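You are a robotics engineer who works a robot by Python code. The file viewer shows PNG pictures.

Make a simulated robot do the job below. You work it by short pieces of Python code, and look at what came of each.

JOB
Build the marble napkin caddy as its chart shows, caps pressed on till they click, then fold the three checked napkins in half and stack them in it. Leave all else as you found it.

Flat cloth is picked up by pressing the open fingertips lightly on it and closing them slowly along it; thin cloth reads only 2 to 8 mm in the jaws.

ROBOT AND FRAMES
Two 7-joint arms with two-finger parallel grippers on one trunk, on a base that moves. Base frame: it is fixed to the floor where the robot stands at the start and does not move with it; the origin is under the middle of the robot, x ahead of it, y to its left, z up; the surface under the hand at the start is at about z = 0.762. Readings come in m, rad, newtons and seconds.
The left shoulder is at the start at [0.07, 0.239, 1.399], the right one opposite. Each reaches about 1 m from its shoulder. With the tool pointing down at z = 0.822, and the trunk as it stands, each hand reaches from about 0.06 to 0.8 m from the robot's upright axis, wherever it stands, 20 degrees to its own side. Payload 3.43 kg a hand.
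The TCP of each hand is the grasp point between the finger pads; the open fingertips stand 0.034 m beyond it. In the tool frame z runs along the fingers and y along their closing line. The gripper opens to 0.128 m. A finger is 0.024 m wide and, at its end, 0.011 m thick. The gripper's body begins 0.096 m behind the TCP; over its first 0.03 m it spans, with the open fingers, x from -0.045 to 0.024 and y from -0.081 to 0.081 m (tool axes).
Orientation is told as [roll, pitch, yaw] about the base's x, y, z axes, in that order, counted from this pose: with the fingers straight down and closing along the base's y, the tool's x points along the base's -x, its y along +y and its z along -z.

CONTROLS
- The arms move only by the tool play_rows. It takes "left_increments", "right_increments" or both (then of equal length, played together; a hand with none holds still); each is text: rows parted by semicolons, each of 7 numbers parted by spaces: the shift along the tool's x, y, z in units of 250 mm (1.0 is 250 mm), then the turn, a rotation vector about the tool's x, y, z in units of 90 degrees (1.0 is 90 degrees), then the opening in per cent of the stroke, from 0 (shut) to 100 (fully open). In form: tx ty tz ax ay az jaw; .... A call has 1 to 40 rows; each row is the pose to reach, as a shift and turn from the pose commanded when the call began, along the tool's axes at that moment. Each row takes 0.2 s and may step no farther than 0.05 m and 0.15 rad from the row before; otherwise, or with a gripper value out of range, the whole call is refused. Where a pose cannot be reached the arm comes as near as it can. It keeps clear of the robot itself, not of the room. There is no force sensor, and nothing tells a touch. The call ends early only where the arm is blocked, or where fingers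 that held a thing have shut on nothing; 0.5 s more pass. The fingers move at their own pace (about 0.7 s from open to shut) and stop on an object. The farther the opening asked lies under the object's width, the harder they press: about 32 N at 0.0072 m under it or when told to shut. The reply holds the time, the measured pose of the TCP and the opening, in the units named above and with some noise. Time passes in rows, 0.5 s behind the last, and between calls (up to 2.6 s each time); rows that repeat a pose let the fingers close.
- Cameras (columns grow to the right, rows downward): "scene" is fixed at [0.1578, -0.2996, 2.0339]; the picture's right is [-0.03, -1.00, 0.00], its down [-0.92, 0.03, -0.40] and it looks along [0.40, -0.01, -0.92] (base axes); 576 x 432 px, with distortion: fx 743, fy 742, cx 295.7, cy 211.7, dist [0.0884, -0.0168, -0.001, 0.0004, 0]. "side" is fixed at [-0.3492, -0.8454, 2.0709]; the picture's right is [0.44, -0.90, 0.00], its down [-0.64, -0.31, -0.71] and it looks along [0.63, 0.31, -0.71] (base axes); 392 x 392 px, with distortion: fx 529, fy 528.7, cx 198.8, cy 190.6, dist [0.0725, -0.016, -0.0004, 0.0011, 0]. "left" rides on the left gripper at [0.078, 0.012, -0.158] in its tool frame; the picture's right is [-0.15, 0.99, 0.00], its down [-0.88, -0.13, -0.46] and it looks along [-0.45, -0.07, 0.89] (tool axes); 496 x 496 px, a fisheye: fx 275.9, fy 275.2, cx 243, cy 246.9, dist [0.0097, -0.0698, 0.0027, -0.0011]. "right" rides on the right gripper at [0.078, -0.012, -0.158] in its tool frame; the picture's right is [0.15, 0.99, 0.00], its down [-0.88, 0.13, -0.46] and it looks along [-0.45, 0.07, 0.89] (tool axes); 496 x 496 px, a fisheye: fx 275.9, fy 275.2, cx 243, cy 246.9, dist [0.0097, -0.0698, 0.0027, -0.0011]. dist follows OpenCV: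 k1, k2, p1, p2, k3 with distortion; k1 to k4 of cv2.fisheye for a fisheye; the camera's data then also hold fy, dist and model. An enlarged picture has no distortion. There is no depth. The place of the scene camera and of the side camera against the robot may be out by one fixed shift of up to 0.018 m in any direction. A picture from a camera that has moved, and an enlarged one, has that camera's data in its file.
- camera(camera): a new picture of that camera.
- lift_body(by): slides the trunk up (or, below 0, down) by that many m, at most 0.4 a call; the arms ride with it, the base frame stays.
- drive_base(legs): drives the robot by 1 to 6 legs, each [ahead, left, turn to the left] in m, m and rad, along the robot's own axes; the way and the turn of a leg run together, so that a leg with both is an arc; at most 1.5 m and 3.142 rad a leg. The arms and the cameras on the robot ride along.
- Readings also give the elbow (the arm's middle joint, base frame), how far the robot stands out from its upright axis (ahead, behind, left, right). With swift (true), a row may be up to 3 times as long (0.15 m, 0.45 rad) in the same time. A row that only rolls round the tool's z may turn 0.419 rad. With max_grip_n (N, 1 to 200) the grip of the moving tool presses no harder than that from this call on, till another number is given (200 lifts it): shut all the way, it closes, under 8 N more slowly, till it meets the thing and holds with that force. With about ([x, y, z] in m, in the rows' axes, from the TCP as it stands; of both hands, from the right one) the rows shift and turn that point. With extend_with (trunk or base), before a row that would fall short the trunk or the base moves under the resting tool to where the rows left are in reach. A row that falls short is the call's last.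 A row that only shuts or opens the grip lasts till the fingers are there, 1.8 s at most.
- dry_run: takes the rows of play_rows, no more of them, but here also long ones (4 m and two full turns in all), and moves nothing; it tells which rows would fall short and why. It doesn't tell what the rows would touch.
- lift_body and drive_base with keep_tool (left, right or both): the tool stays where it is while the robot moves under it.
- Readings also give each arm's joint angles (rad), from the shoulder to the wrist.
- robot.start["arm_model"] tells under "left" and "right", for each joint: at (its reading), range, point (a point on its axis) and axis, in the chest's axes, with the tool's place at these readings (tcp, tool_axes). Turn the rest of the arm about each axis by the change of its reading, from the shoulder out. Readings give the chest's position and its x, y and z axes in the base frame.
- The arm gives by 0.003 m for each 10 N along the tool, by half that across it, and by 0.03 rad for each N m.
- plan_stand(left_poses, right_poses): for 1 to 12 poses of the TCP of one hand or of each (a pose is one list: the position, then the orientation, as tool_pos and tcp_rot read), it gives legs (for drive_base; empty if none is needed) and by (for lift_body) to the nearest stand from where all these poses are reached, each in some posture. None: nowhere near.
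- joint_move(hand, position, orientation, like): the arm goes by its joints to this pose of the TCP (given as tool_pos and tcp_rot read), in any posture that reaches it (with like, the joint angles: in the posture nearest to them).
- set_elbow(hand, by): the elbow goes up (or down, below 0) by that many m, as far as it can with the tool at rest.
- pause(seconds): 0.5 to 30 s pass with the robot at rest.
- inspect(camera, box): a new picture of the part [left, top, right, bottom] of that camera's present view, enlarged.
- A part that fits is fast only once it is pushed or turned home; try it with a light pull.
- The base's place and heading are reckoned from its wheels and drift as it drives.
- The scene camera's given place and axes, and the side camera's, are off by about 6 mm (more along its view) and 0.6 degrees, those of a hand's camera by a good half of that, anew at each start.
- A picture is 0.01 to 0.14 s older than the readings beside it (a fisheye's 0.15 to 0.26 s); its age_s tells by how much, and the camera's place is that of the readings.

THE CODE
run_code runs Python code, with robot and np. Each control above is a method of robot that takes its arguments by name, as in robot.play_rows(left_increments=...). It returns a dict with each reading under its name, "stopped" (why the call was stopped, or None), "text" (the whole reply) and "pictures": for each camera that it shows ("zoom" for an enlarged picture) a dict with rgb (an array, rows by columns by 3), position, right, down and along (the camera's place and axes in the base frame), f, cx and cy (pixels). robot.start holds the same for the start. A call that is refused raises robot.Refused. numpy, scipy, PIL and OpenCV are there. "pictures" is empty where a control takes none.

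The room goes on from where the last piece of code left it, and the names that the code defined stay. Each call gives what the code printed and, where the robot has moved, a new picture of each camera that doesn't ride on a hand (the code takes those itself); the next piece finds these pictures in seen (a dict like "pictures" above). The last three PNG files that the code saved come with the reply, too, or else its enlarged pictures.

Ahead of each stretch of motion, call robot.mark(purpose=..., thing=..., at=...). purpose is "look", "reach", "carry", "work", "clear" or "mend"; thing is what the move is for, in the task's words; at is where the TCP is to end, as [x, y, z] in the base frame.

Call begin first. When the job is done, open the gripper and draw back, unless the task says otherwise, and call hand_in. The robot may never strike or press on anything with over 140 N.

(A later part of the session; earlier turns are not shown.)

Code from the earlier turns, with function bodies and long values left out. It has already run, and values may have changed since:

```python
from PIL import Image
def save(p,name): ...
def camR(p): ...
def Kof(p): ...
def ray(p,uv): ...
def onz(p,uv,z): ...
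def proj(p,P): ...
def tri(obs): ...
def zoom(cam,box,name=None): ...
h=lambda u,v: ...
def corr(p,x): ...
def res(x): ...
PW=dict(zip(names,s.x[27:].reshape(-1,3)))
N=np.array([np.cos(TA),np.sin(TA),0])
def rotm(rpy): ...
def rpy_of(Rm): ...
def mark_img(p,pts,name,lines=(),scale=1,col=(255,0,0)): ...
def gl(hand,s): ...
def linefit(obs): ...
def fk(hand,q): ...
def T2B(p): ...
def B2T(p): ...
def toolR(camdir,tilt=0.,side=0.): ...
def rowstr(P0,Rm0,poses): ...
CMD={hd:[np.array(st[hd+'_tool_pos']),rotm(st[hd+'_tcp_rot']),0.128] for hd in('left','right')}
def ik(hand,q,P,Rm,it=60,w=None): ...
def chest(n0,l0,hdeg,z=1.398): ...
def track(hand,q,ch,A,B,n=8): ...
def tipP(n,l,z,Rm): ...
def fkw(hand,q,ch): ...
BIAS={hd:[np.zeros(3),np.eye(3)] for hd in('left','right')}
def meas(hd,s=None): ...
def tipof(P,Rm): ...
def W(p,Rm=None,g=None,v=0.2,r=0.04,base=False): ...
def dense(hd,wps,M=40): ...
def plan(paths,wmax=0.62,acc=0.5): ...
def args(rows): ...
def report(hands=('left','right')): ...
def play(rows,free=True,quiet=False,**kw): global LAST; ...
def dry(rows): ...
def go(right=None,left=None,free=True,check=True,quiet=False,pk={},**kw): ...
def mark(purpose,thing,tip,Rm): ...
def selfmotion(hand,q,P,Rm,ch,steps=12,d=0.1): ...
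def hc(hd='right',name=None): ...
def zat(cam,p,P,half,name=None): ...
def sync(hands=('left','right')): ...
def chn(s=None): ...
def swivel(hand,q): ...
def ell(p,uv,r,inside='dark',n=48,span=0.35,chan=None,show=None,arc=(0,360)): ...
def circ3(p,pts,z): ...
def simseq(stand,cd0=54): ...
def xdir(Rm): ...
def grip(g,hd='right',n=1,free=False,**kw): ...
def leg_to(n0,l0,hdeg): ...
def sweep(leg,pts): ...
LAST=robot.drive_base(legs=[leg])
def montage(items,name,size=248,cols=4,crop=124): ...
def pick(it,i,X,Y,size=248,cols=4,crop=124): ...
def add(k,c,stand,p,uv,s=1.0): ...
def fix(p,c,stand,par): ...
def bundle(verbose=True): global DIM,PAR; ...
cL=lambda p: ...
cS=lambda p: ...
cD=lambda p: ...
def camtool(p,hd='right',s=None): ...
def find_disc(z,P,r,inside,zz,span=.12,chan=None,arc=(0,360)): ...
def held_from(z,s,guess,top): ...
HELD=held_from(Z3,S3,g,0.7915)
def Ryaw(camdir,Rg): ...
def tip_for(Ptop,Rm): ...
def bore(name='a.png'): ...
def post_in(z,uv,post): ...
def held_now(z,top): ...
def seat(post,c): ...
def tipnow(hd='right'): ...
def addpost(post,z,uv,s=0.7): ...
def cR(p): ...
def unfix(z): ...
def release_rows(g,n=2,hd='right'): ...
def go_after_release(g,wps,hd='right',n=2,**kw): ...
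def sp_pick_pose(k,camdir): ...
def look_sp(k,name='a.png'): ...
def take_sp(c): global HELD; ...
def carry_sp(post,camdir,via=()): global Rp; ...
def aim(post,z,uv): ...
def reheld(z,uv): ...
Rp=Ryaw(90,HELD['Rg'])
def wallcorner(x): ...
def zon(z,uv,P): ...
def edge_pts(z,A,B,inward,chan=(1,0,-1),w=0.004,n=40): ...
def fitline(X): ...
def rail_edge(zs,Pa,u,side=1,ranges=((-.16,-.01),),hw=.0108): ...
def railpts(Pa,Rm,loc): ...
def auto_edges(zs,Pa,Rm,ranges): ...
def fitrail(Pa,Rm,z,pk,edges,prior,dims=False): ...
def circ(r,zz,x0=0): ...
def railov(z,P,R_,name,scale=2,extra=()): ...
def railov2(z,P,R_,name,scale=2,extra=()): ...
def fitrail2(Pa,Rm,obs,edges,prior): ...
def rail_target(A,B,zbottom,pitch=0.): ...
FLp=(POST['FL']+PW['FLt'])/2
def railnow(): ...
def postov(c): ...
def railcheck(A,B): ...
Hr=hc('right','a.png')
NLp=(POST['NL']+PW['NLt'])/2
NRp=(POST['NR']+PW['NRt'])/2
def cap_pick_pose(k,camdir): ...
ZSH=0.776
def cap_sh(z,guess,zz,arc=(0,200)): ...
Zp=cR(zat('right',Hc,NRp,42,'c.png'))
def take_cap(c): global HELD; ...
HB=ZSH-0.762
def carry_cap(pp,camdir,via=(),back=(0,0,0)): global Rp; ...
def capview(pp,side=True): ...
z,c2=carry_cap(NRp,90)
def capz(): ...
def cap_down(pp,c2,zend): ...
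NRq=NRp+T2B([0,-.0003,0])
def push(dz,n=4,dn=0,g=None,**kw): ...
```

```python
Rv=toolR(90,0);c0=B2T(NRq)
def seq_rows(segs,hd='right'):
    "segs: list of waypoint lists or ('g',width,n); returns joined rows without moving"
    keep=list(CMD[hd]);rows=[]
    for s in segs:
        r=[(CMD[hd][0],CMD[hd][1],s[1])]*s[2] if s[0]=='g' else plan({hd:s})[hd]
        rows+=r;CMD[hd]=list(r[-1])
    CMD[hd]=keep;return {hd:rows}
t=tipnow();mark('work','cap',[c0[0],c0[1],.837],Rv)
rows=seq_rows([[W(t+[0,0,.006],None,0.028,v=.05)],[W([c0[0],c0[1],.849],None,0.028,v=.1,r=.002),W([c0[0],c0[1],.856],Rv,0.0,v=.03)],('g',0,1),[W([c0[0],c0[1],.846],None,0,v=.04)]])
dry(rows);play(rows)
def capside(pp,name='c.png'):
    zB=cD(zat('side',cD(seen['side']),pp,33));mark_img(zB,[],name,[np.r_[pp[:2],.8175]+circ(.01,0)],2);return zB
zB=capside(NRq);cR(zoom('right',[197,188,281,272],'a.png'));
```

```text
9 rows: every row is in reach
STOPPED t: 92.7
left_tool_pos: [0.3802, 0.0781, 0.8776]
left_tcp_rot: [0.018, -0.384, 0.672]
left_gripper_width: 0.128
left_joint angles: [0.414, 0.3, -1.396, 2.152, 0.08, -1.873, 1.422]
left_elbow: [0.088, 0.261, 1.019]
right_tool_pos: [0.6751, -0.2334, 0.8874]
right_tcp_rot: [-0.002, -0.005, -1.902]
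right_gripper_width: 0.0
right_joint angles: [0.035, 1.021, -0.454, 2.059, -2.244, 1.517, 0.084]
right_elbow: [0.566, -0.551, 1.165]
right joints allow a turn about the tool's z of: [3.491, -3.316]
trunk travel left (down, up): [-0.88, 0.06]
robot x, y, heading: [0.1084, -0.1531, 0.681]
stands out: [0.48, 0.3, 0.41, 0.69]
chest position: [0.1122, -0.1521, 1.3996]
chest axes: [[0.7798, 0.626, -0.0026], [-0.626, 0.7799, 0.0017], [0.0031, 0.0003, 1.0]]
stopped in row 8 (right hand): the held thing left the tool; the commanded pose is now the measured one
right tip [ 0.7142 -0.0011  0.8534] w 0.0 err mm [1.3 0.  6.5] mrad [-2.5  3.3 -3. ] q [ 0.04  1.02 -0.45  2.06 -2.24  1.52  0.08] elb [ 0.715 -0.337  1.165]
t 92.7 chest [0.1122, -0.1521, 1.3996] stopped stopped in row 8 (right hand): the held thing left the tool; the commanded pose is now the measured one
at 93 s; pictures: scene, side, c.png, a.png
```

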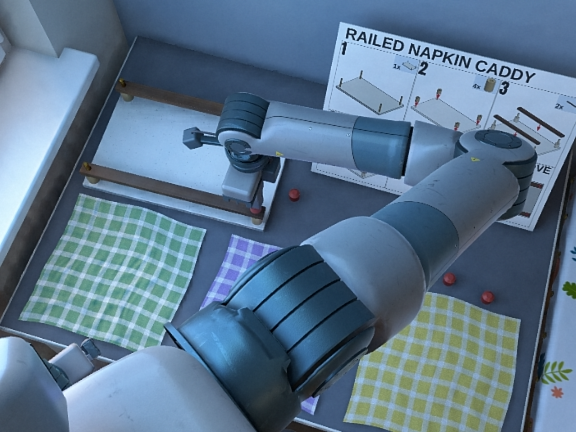

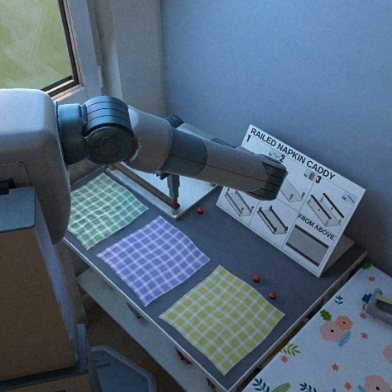

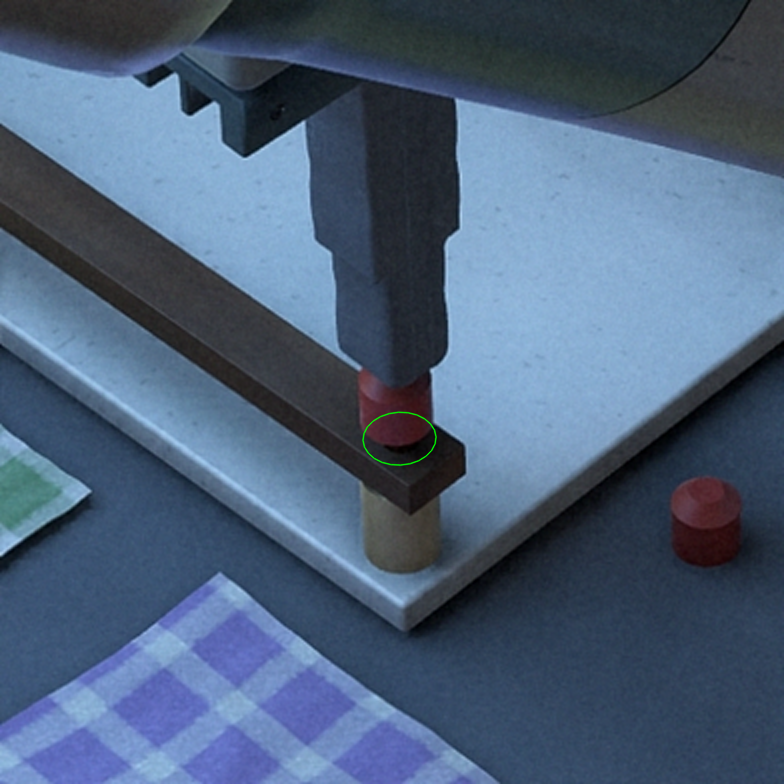

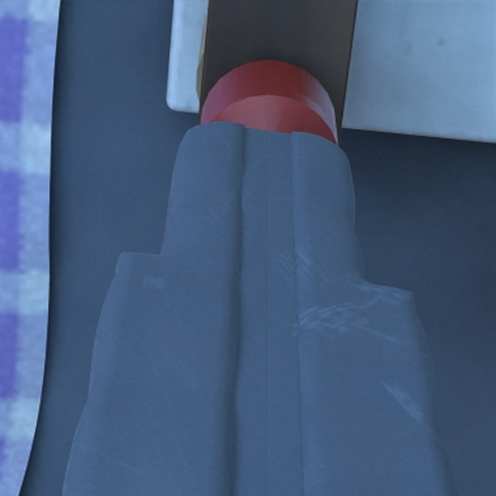

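```python
sync(['right']);CMD['right'][2]=0.0
go(right=[W([c0[0],c0[1],.846],Rv,0,v=.03,r=.001),W([c0[0],c0[1],.828],None,0,v=.02)],free=False)
zB=capside(NRq);cR(zoom('right',[197,188,281,272],'a.png'));
```

```text
7 rows: every row is in reach
right tip [ 0.7147 -0.001   0.8469] w 0.0 err mm [ 0.  -0.2 18.9] mrad [-2.  -9.   0.4] q [ 0.04  1.01 -0.46  2.03 -2.26  1.5   0.07] elb [ 0.712 -0.335  1.161]
t 94.4 chest [0.106, -0.1525, 1.4] stopped None
at 94 s; pictures: scene, side, c.png, a.png
```

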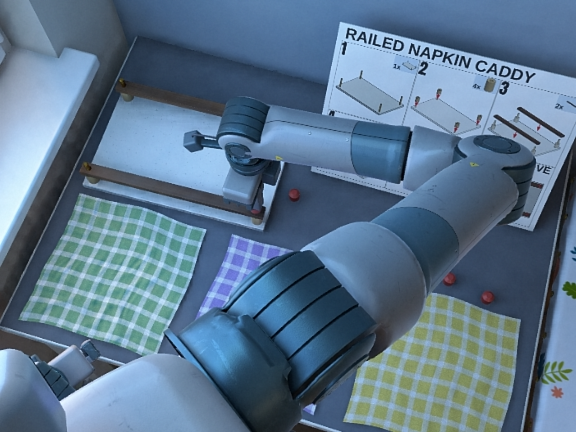

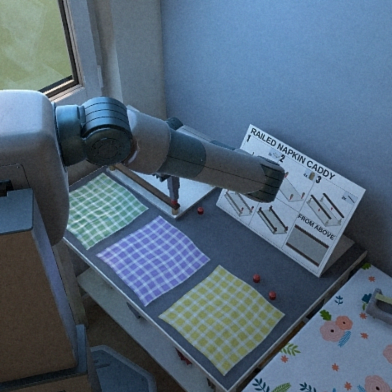

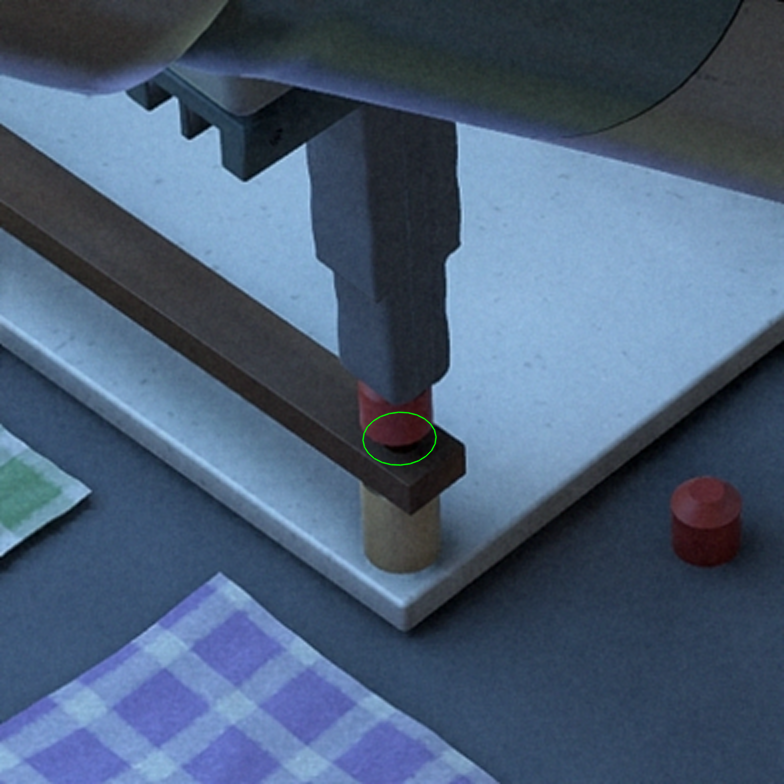

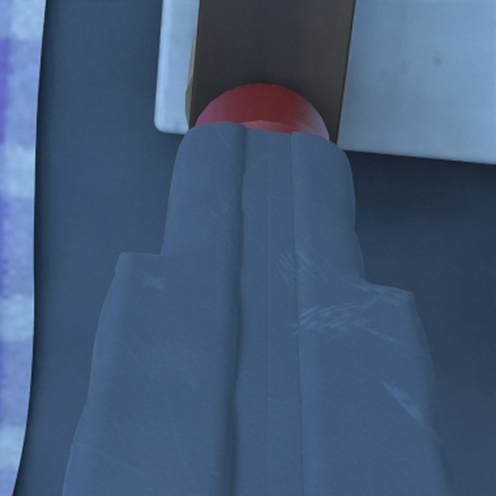

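```python
z=zoom('side',[240,193,306,259]);Image.fromarray(z['rgb']).resize((980,980),Image.BICUBIC).save('a.png')
Image.fromarray(Hr['rgb'][190:330,315:455]).resize((980,980),Image.BICUBIC).save('b.png')
hc('right','c.png');
```

```text
at 94 s; pictures: a.png, b.png, c.png
```

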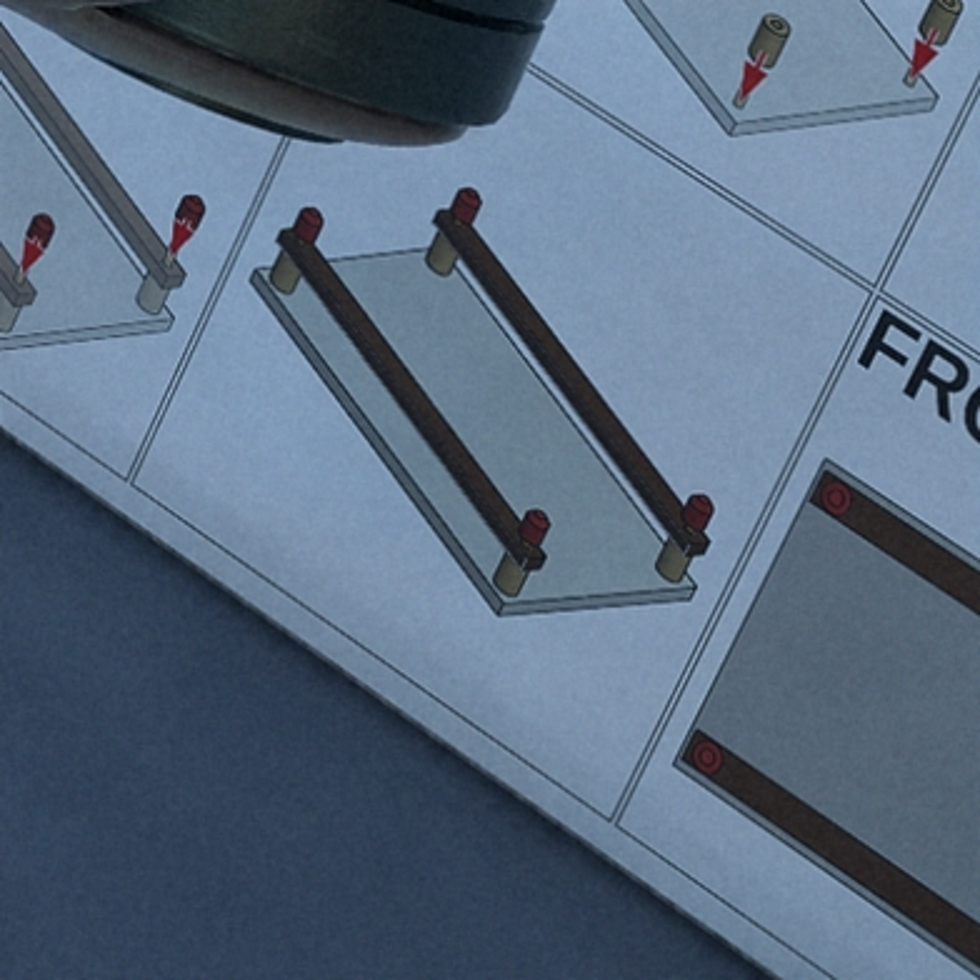

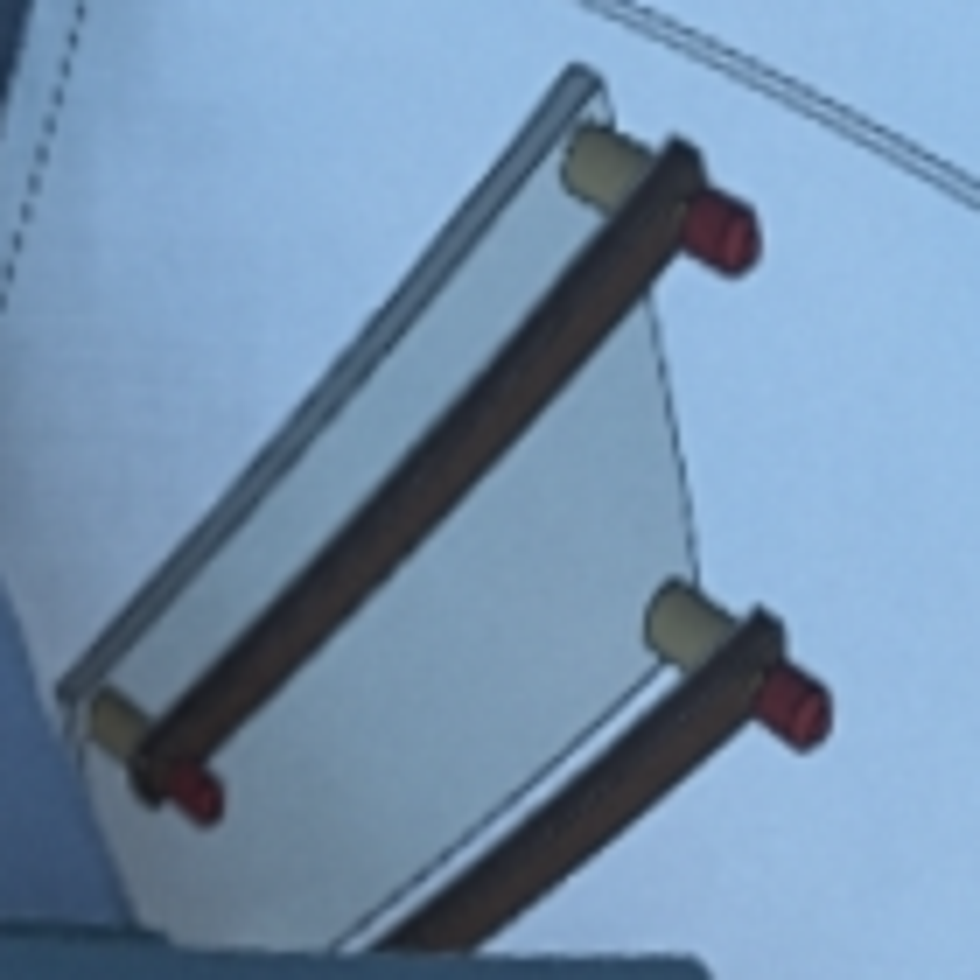

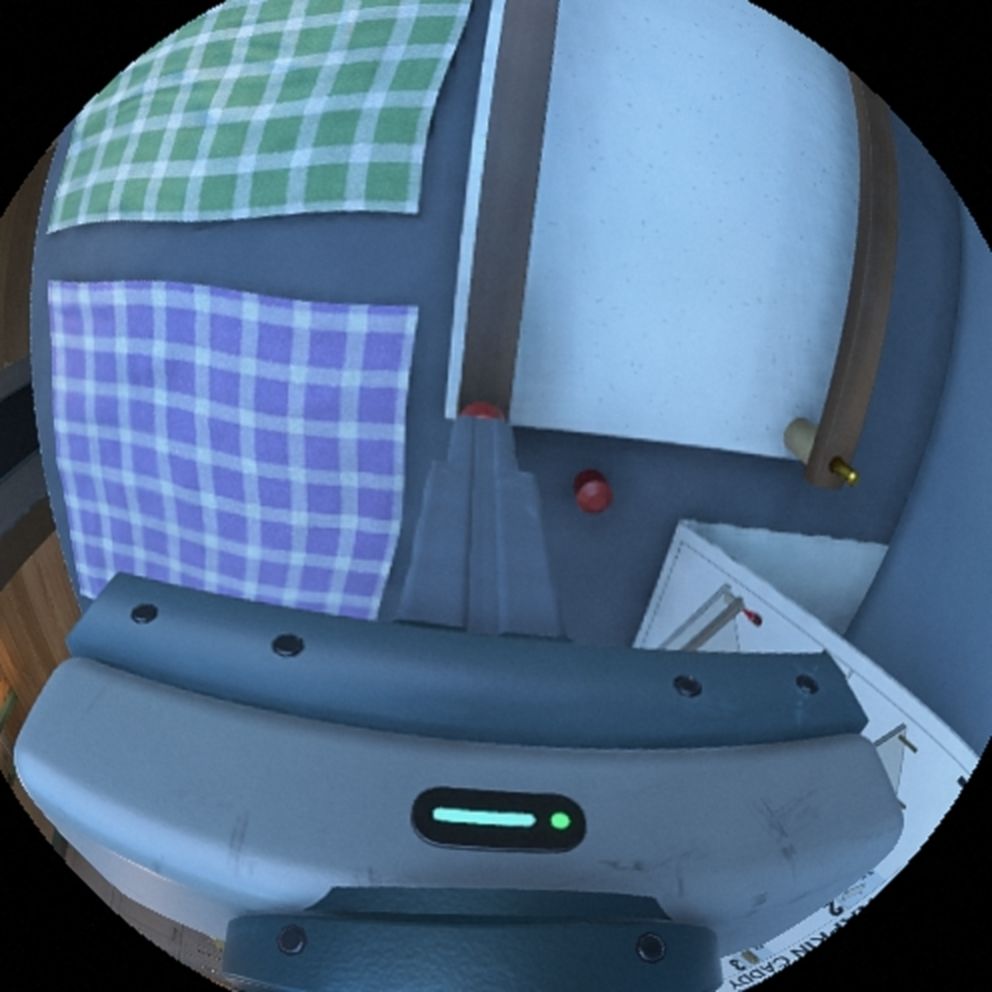

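```python
mark('work','cap',[c0[0],c0[1],.835],Rv)
rows=seq_rows([[W([c0[0],c0[1],.851],Rv,0,v=.06,r=0)],('g',.032,1),[W([c0[0],c0[1],.829],None,.032,v=.06)]])
play(rows)
def pull(pp,dz=0.007):
    P,Rc,_=CMD['right']
    play({'right':[(P,Rc,0.0)]},free=False,quiet=True,max_grip_n=3);print('w',LAST['right_gripper_width'])
    play({'right':[(P+[0,0,dz*k/3],Rc,0.0) for k in(1,2,3)]},free=False)
pull(NRq)
zB=capside(NRq);cR(zoom('right',[197,188,281,272],'a.png'));
```

```text
right tip [ 0.7146 -0.0009  0.8293] w 0.032 err mm [ 0.2 -0.2  0.3] mrad [2.  2.  0.4] q [ 0.02  1.   -0.48  2.01 -2.28  1.47  0.06] elb [ 0.708 -0.336  1.156]
t 96.4 chest [0.1118, -0.1522, 1.3995] stopped None
w 0.0198
right tip [ 0.7153 -0.0011  0.8351] w 0.0198 err mm [ 0.8 -0.5 -0.9] mrad [ 4.  -4.   0.4] q [ 0.02  1.01 -0.47  2.03 -2.28  1.47  0.07] elb [ 0.709 -0.337  1.159]
t 98.5 chest [0.1123, -0.1524, 1.3995] stopped None
at 98 s; pictures: scene, side, c.png, a.png
```

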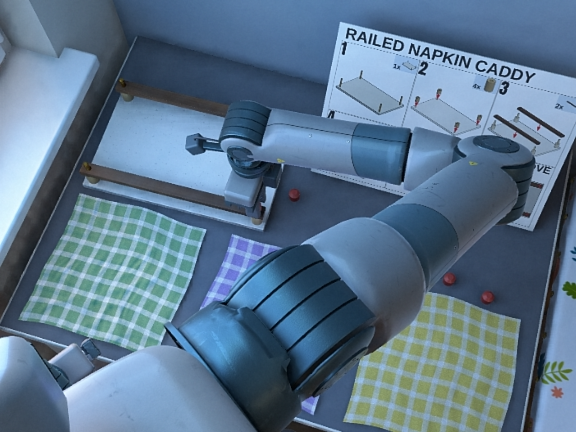

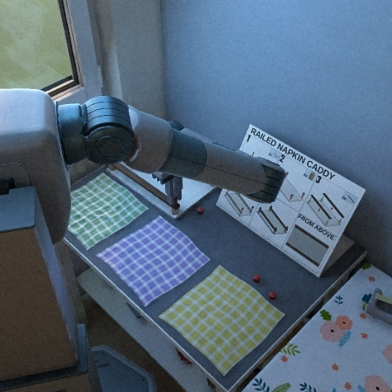

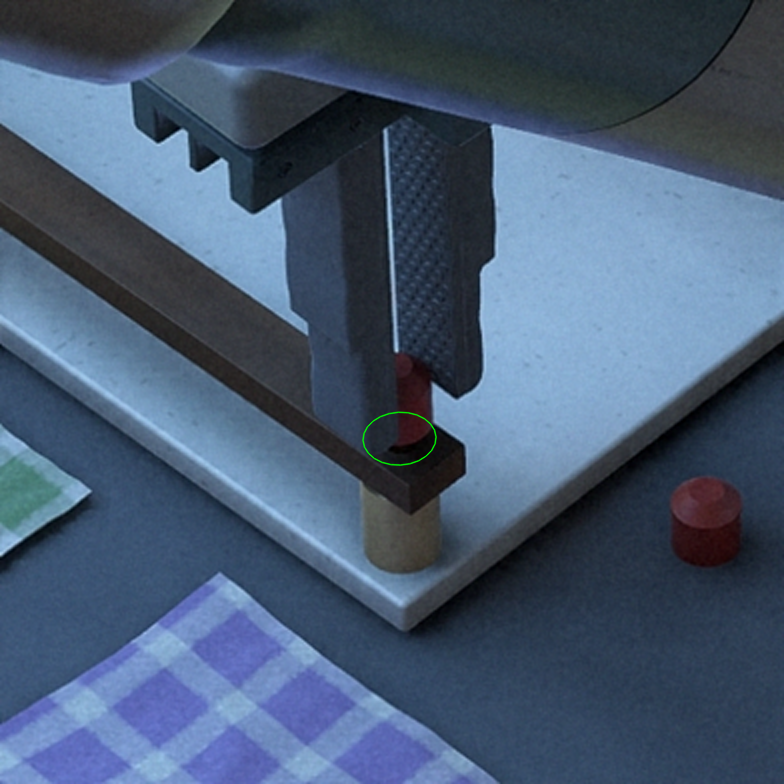

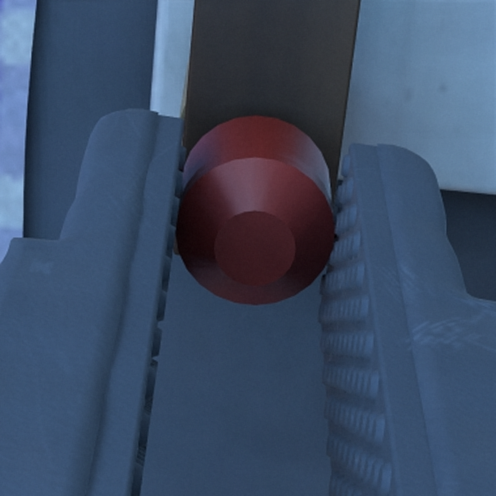

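```python
tp,Rs=cap_pick_pose('cap1',90);t=tipnow()
mark('reach','cap',tp,Rs)
go_after_release(0.040,[W(t+[0,0,.025],None,None,v=.12,r=.015),W(tp+[0,0,.085],Rs,0.04,r=.03),W(tp+[0,0,.025],None,None,v=.12,r=.008),W(tp,None,None,v=.06)],n=1,max_grip_n=200)
def look_cap(k):
    Hc=hc('right');Zc=cR(zat('right',Hc,PW[k],42,'a.png'));g=PW[k]*[1,1,0]+[0,0,ZSH];c,rad,e=cap_sh(Zc,g,ZSH,(-10,190));print(B2T(c),rad,e,proj(Zc,c));return c
c=look_cap('cap1')
zB=capside(NRq)
```

```text
10 rows: every row is in reach
right tip [ 0.7851 -0.0486  0.7666] w 0.0399 err mm [ 0.4 -0.3  0.4] mrad [0.  0.  0.4] q [-0.22  1.08 -0.35  1.76 -2.17  0.97 -0.22] elb [ 0.698 -0.39   1.186]
t 101.2 chest [0.1118, -0.1527, 1.3996] stopped None
[ 0.785  -0.0498  0.776 ] 0.009925753758656345 2.302652325214538e-05 [229.079  248.5641]
at 101 s; pictures: scene, side, a.png, c.png
```

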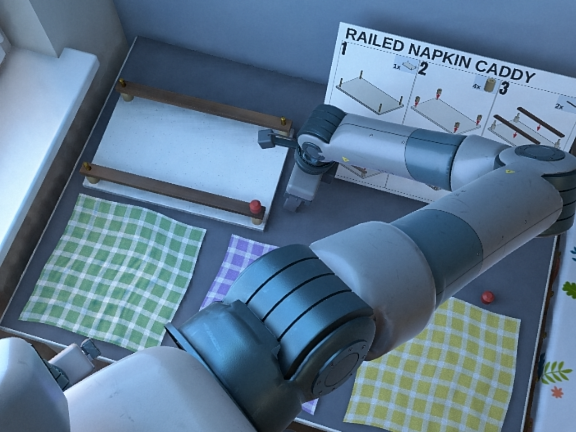

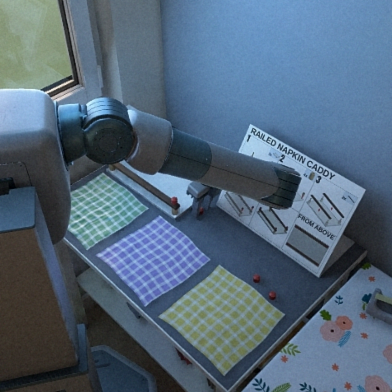

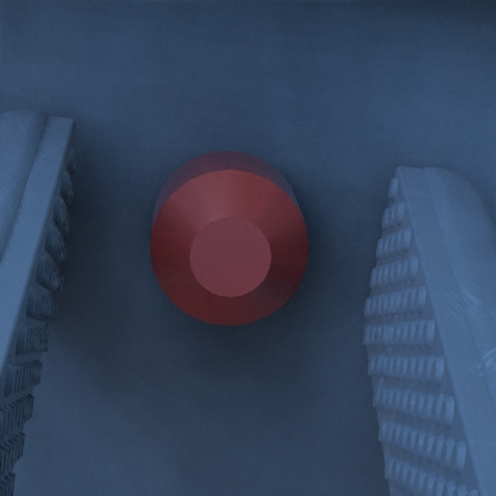

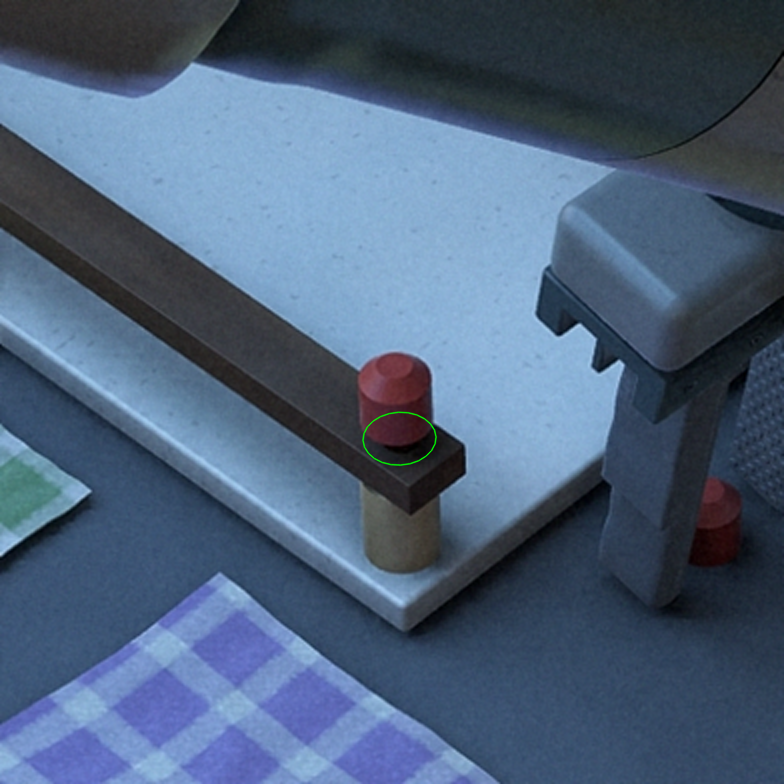

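```python
take_cap(c)
z,c2=carry_cap(FLp,90,back=(0,-.012,0))
```

```text
corr [ 0.0002 -0.0005  0.    ]
right tip [ 0.7848 -0.0488  0.7664] w 0.0191 err mm [-0.3 -0.1  0.2] mrad [ 0.  -1.9  1.1] q [-0.22  1.08 -0.35  1.77 -2.18  0.97 -0.22] elb [ 0.697 -0.39   1.186]
t 102.3 chest [0.1117, -0.1527, 1.3995] stopped None
held [ 0.784  -0.0502  0.776 ] 0.010124746911356577 2.434661847152894e-05 [ 0.0005 -0.0007  0.0243] [218.9914 255.1164]
16 rows: every row is in reach
right tip [0.884  0.3253 0.8461] w 0.0191 err mm [-0.3 -0.1  0.3] mrad [0.  2.  2.2] q [ 0.84  0.49 -0.65  0.87 -2.28  1.33 -0.47] elb [ 0.712 -0.018  1.161]
t 106.5 chest [0.1128, -0.1505, 1.3991] stopped None
cap [0.8833 0.3239 0.8557] seen shift mm [ 0.13 -0.1   0.  ] 0.01007 2e-05 post [0.884  0.3237 0.8361]
at 107 s; pictures: scene, side, a.png, b.png, c.png
```

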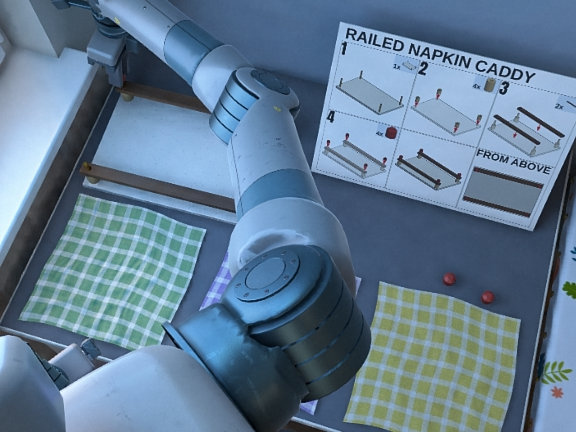

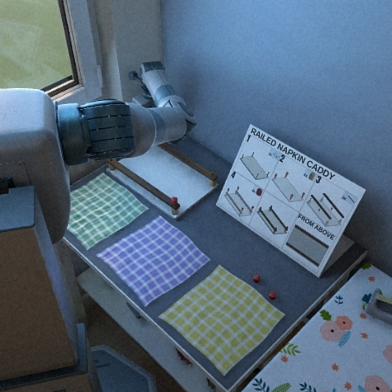

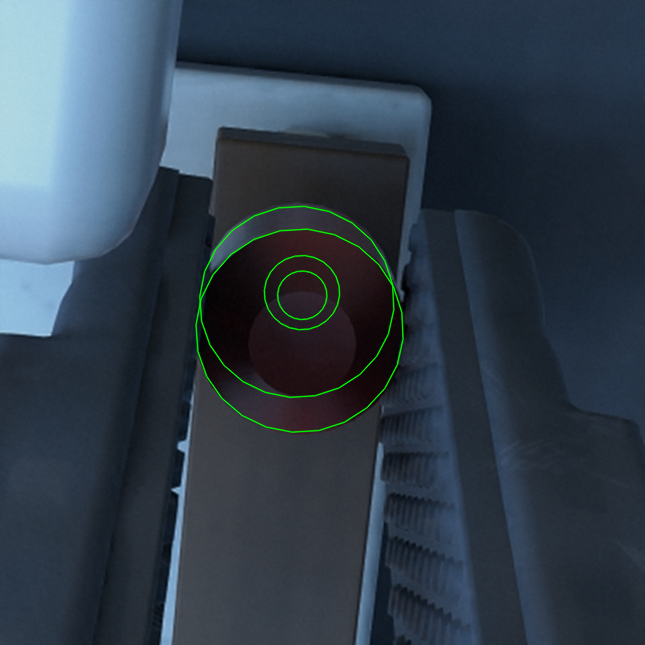

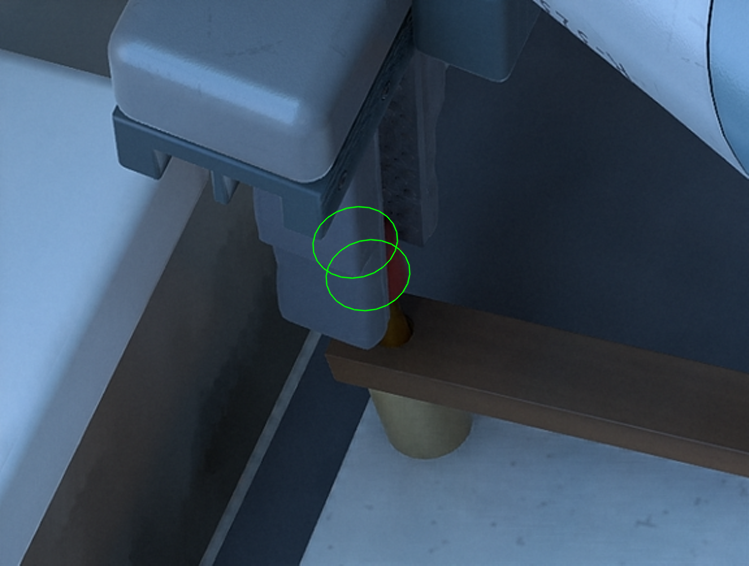

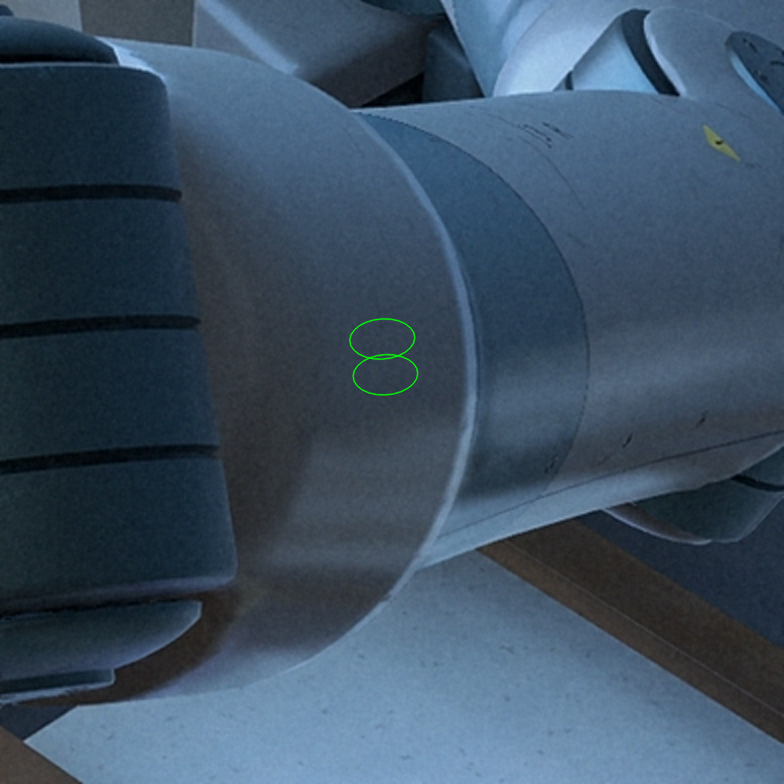

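```python
cap_down(FLp,c2,0.8150)
z,c3=capview(FLp)
```

```text
7 rows: every row is in reach
right tip [0.8849 0.3251 0.8281] w 0.0191 err mm [-0.1 -0.4  8.9] mrad [ 7.  -3.9  4.5] q [ 0.84  0.47 -0.66  0.8  -2.28  1.27 -0.51] elb [ 0.706 -0.011  1.159]
t 108.3 chest [0.1098, -0.1514, 1.3993] stopped None
cap bottom 0.823633081872567
cap [0.8843 0.3236 0.8376] seen shift mm [ 0.09 -0.33  0.  ] 0.01015 3e-05 post [0.884  0.3237 0.8361]
at 108 s; pictures: scene, side, a.png, b.png, c.png
```

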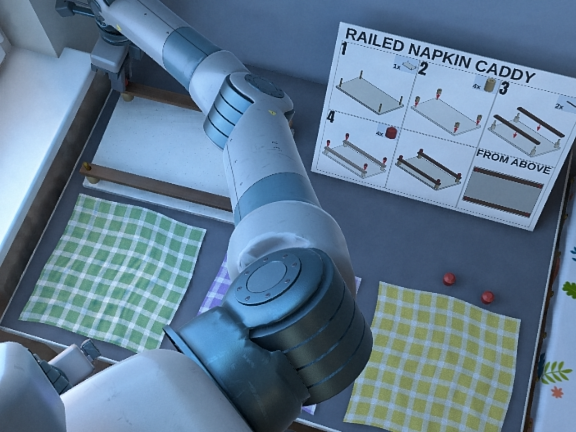

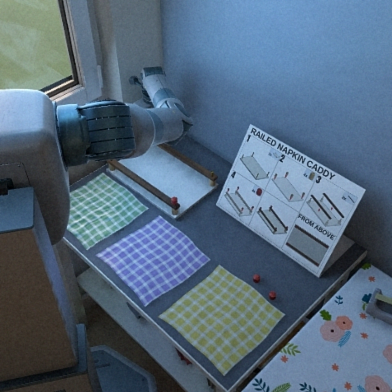

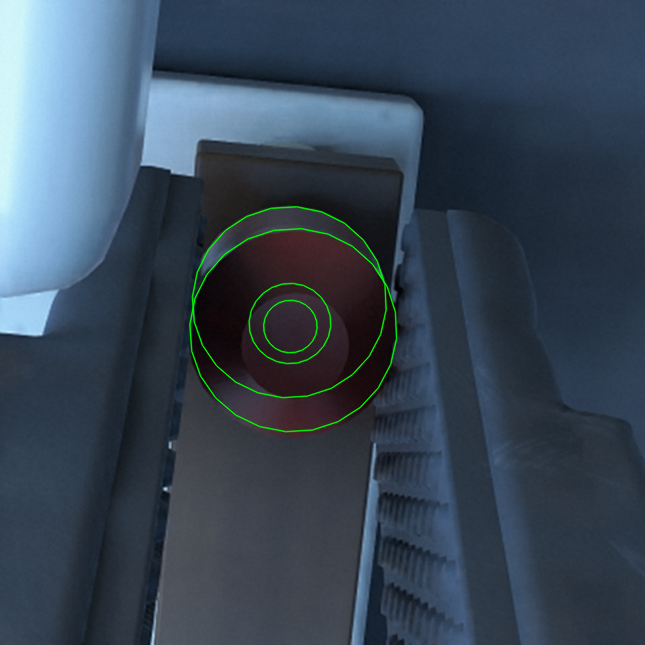

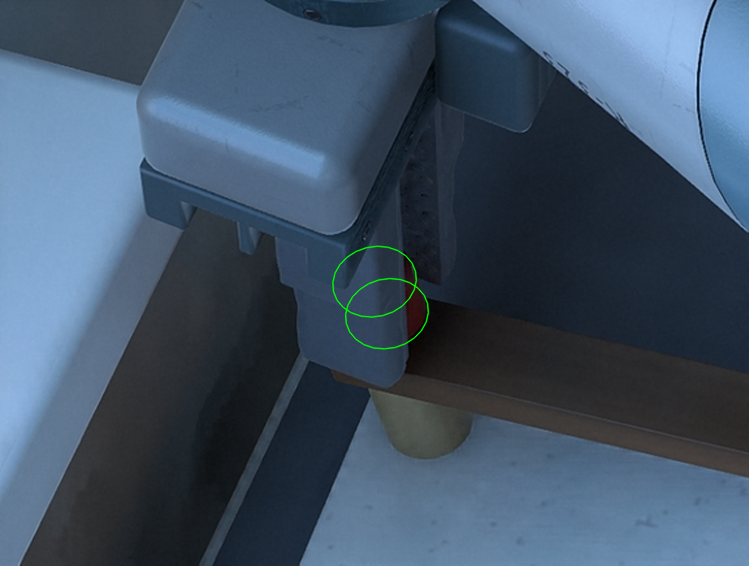

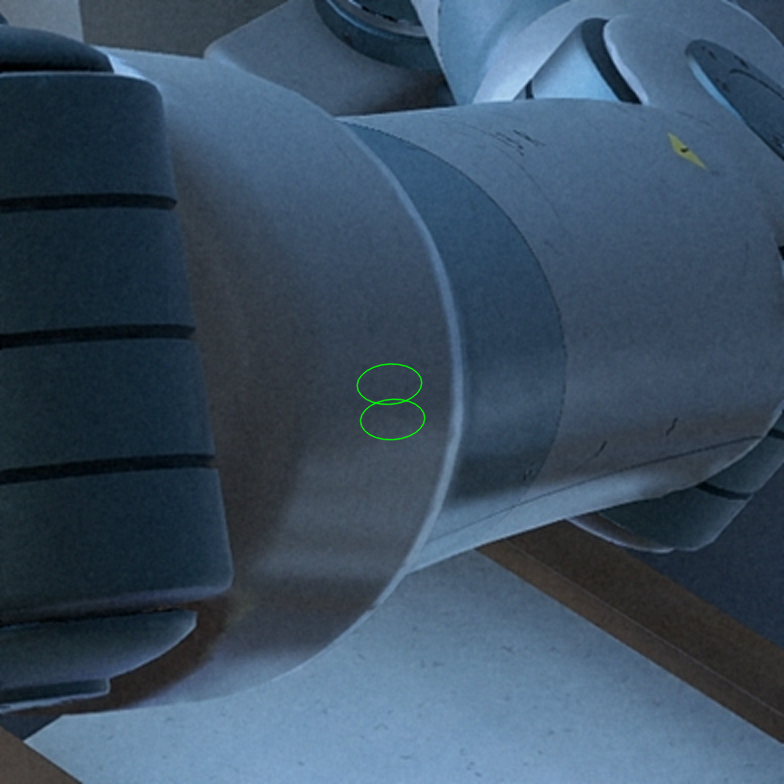

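```python
push(-0.003,2);z0=capz()
def relieve():
    P,Rc,g=CMD['right'];dz=meas('right')[0][2]-(P+BIAS['right'][0])[2]-0.001
    play({'right':[(P+[0,0,dz*k/2],Rc,g) for k in(1,2)]},free=False)
relieve()
za_=cS(zat('scene',cS(seen['scene']),FLp,48));zh_=cR(zoom('right',[197,188,281,272]))
pull(FLp)
zb_=cS(zat('scene',cS(seen['scene']),FLp,48));zh2_=cR(zoom('right',[197,188,281,272]))
Image.fromarray(np.hstack([za_['rgb'],zb_['rgb']])).save('a.png');Image.fromarray(np.hstack([zh_['rgb'],zh2_['rgb']])).save('b.png')
```

```text
right tip [0.885  0.3255 0.8254] w 0.0191 err mm [-0.  -0.   9.2] mrad [ 9.  -2.9  4.7] q [ 0.84  0.47 -0.66  0.79 -2.28  1.26 -0.52] elb [ 0.705 -0.01   1.158]
t 109.2 chest [0.1097, -0.1512, 1.3992] stopped None
cap bottom 0.8209436725090254
right tip [0.885  0.3255 0.8253] w 0.0188 err mm [-0.1  0.1  1.3] mrad [ 5.  -2.9  2.7] q [ 0.84  0.48 -0.66  0.81 -2.28  1.27 -0.5 ] elb [ 0.707 -0.013  1.157]
t 109.9 chest [0.1127, -0.1505, 1.3989] stopped None
w 0.0195
right tip [0.885  0.3241 0.8315] w 0.0198 err mm [ 0.1 -0.9  0.5] mrad [-5.   1.   3.4] q [ 0.84  0.48 -0.66  0.82 -2.28  1.29 -0.49] elb [ 0.708 -0.012  1.16 ]
t 111.7 chest [0.1127, -0.1506, 1.3991] stopped None
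at 112 s; pictures: scene, side, a.png, b.png
```

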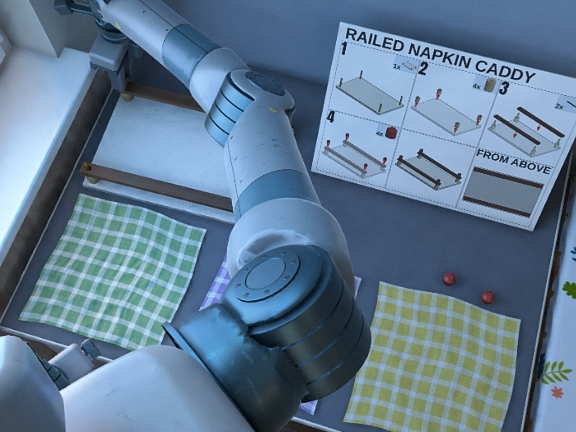

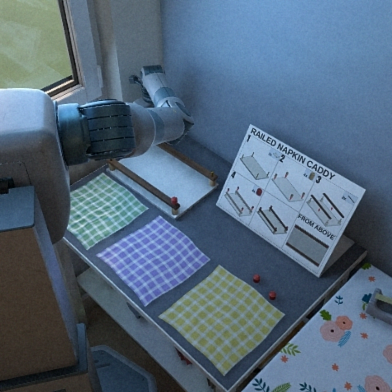

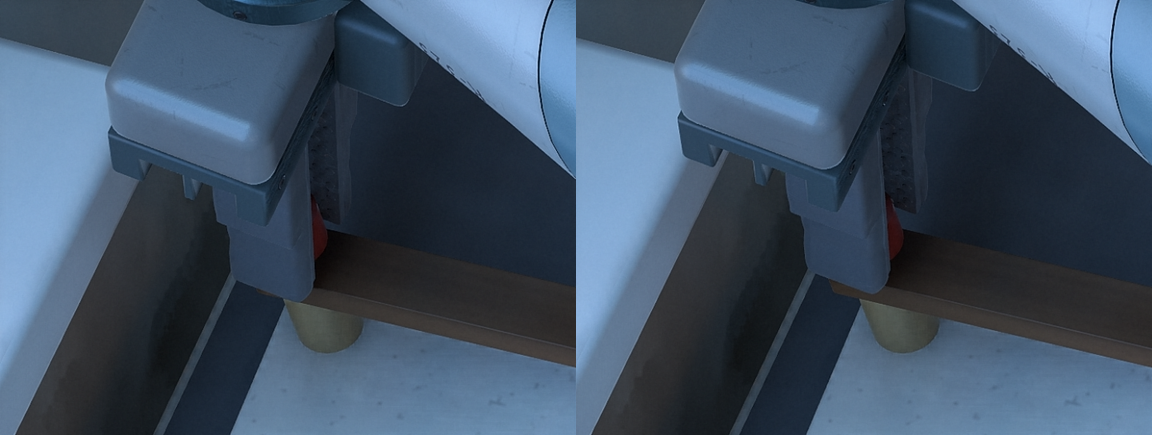

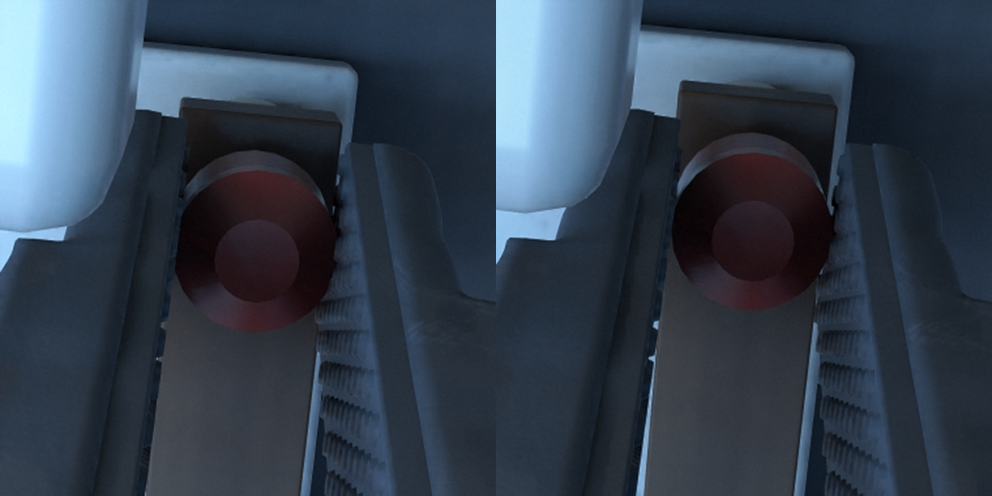

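```python
tp,Rs=cap_pick_pose('cap3',25);t=tipnow()
mark('reach','cap',tp,Rs)
go_after_release(0.036,[W(t+[0,-.012,.035],BIAS['right'][1]@CMD['right'][1],None,v=.12,r=.015),W([.78,-.03,.885],None,None,r=.1),W(tp+[0,0,.085],Rs,0.04,r=.04),W(tp+[0,0,.025],None,None,v=.12,r=.008),W(tp,None,None,v=.06)],n=1,max_grip_n=200)
c=look_cap('cap3')
za_=cS(zat('scene',cS(seen['scene']),FLp,48,'b.png'));zb_=cD(zat('side',cD(seen['side']),FLp,33,'c.png'))
```

```text
26 rows: every row is in reach
right tip [ 0.7114 -0.3611  0.7665] w 0.0386 err mm [-0.5 -0.9  0.3] mrad [2.6 1.  0.5] q [-0.85  0.28  0.78  1.91 -2.41  1.2  -0.02] elb [ 0.355 -0.496  1.114]
t 118.1 chest [0.1098, -0.1533, 1.4002] stopped None
[ 0.7102 -0.3614  0.776 ] 0.010080589918969075 2.3485130130961734e-05 [229.3755 252.9624]
at 118 s; pictures: scene, side, a.png, b.png, c.png
```

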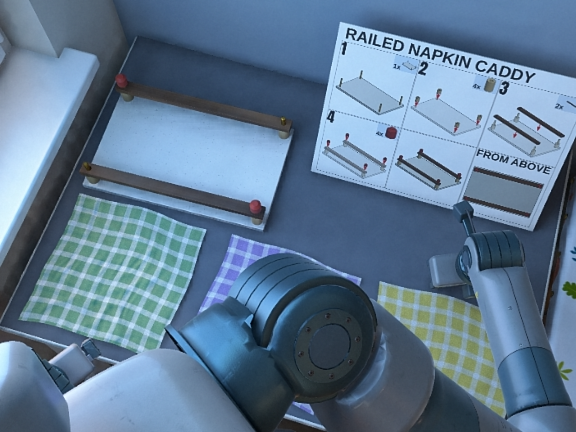

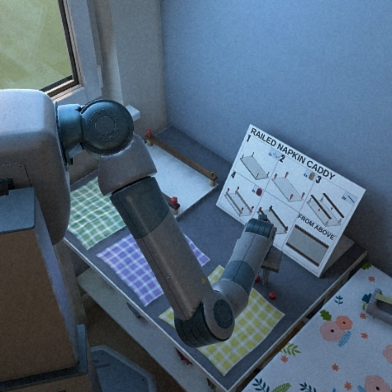

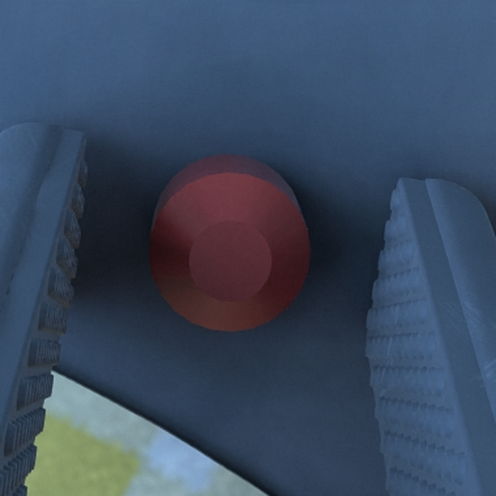

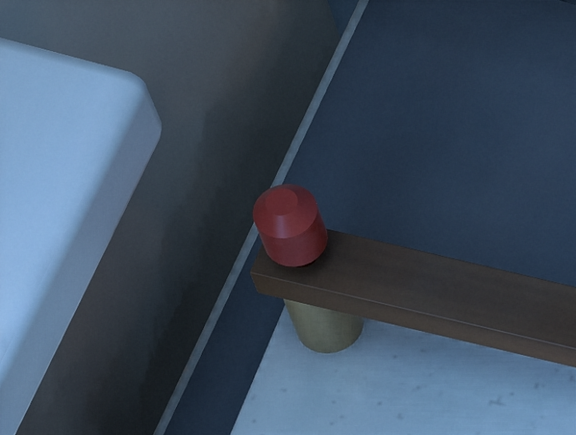

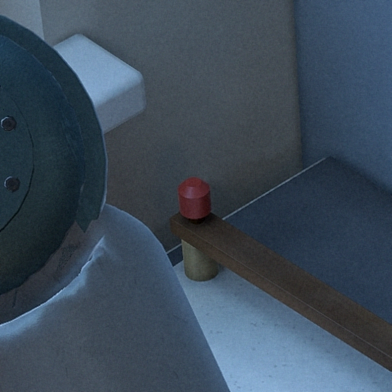

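```python
take_cap(c)
z,c2=carry_cap(NLp,90,via=[W([.705,0,.878],r=.1)],back=(0,-.012,0))
```

```text
corr [-0.0003 -0.0002  0.    ]
right tip [ 0.7114 -0.3609  0.7663] w 0.0185 err mm [-0.4 -0.6  0. ] mrad [ 6.5 -4.9  0.7] q [-0.85  0.27  0.78  1.91 -2.41  1.2  -0.02] elb [ 0.353 -0.496  1.114]
t 119.3 chest [0.1098, -0.1533, 1.4002] stopped None
held [ 0.7101 -0.3615  0.776 ] 0.010087344142245947 2.5793661624157888e-05 [ 0.0006 -0.      0.0242] [226.1683 254.6006]
23 rows: every row is in reach
right tip [0.7008 0.3164 0.8456] w 0.0185 err mm [-0.7 -0.4 -0.1] mrad [-3.4 -5.9  0.5] q [ 0.55  0.44 -0.59  1.5  -2.49  1.55 -0.07] elb [ 0.655 -0.073  1.078]
t 124.4 chest [0.112, -0.1504, 1.3995] stopped None
cap [0.7008 0.3151 0.8554] seen shift mm [-0.59  0.73  0.  ] 0.01001 3e-05 post [0.7009 0.3147 0.836 ]
at 124 s; pictures: scene, side, a.png, b.png, c.png
```

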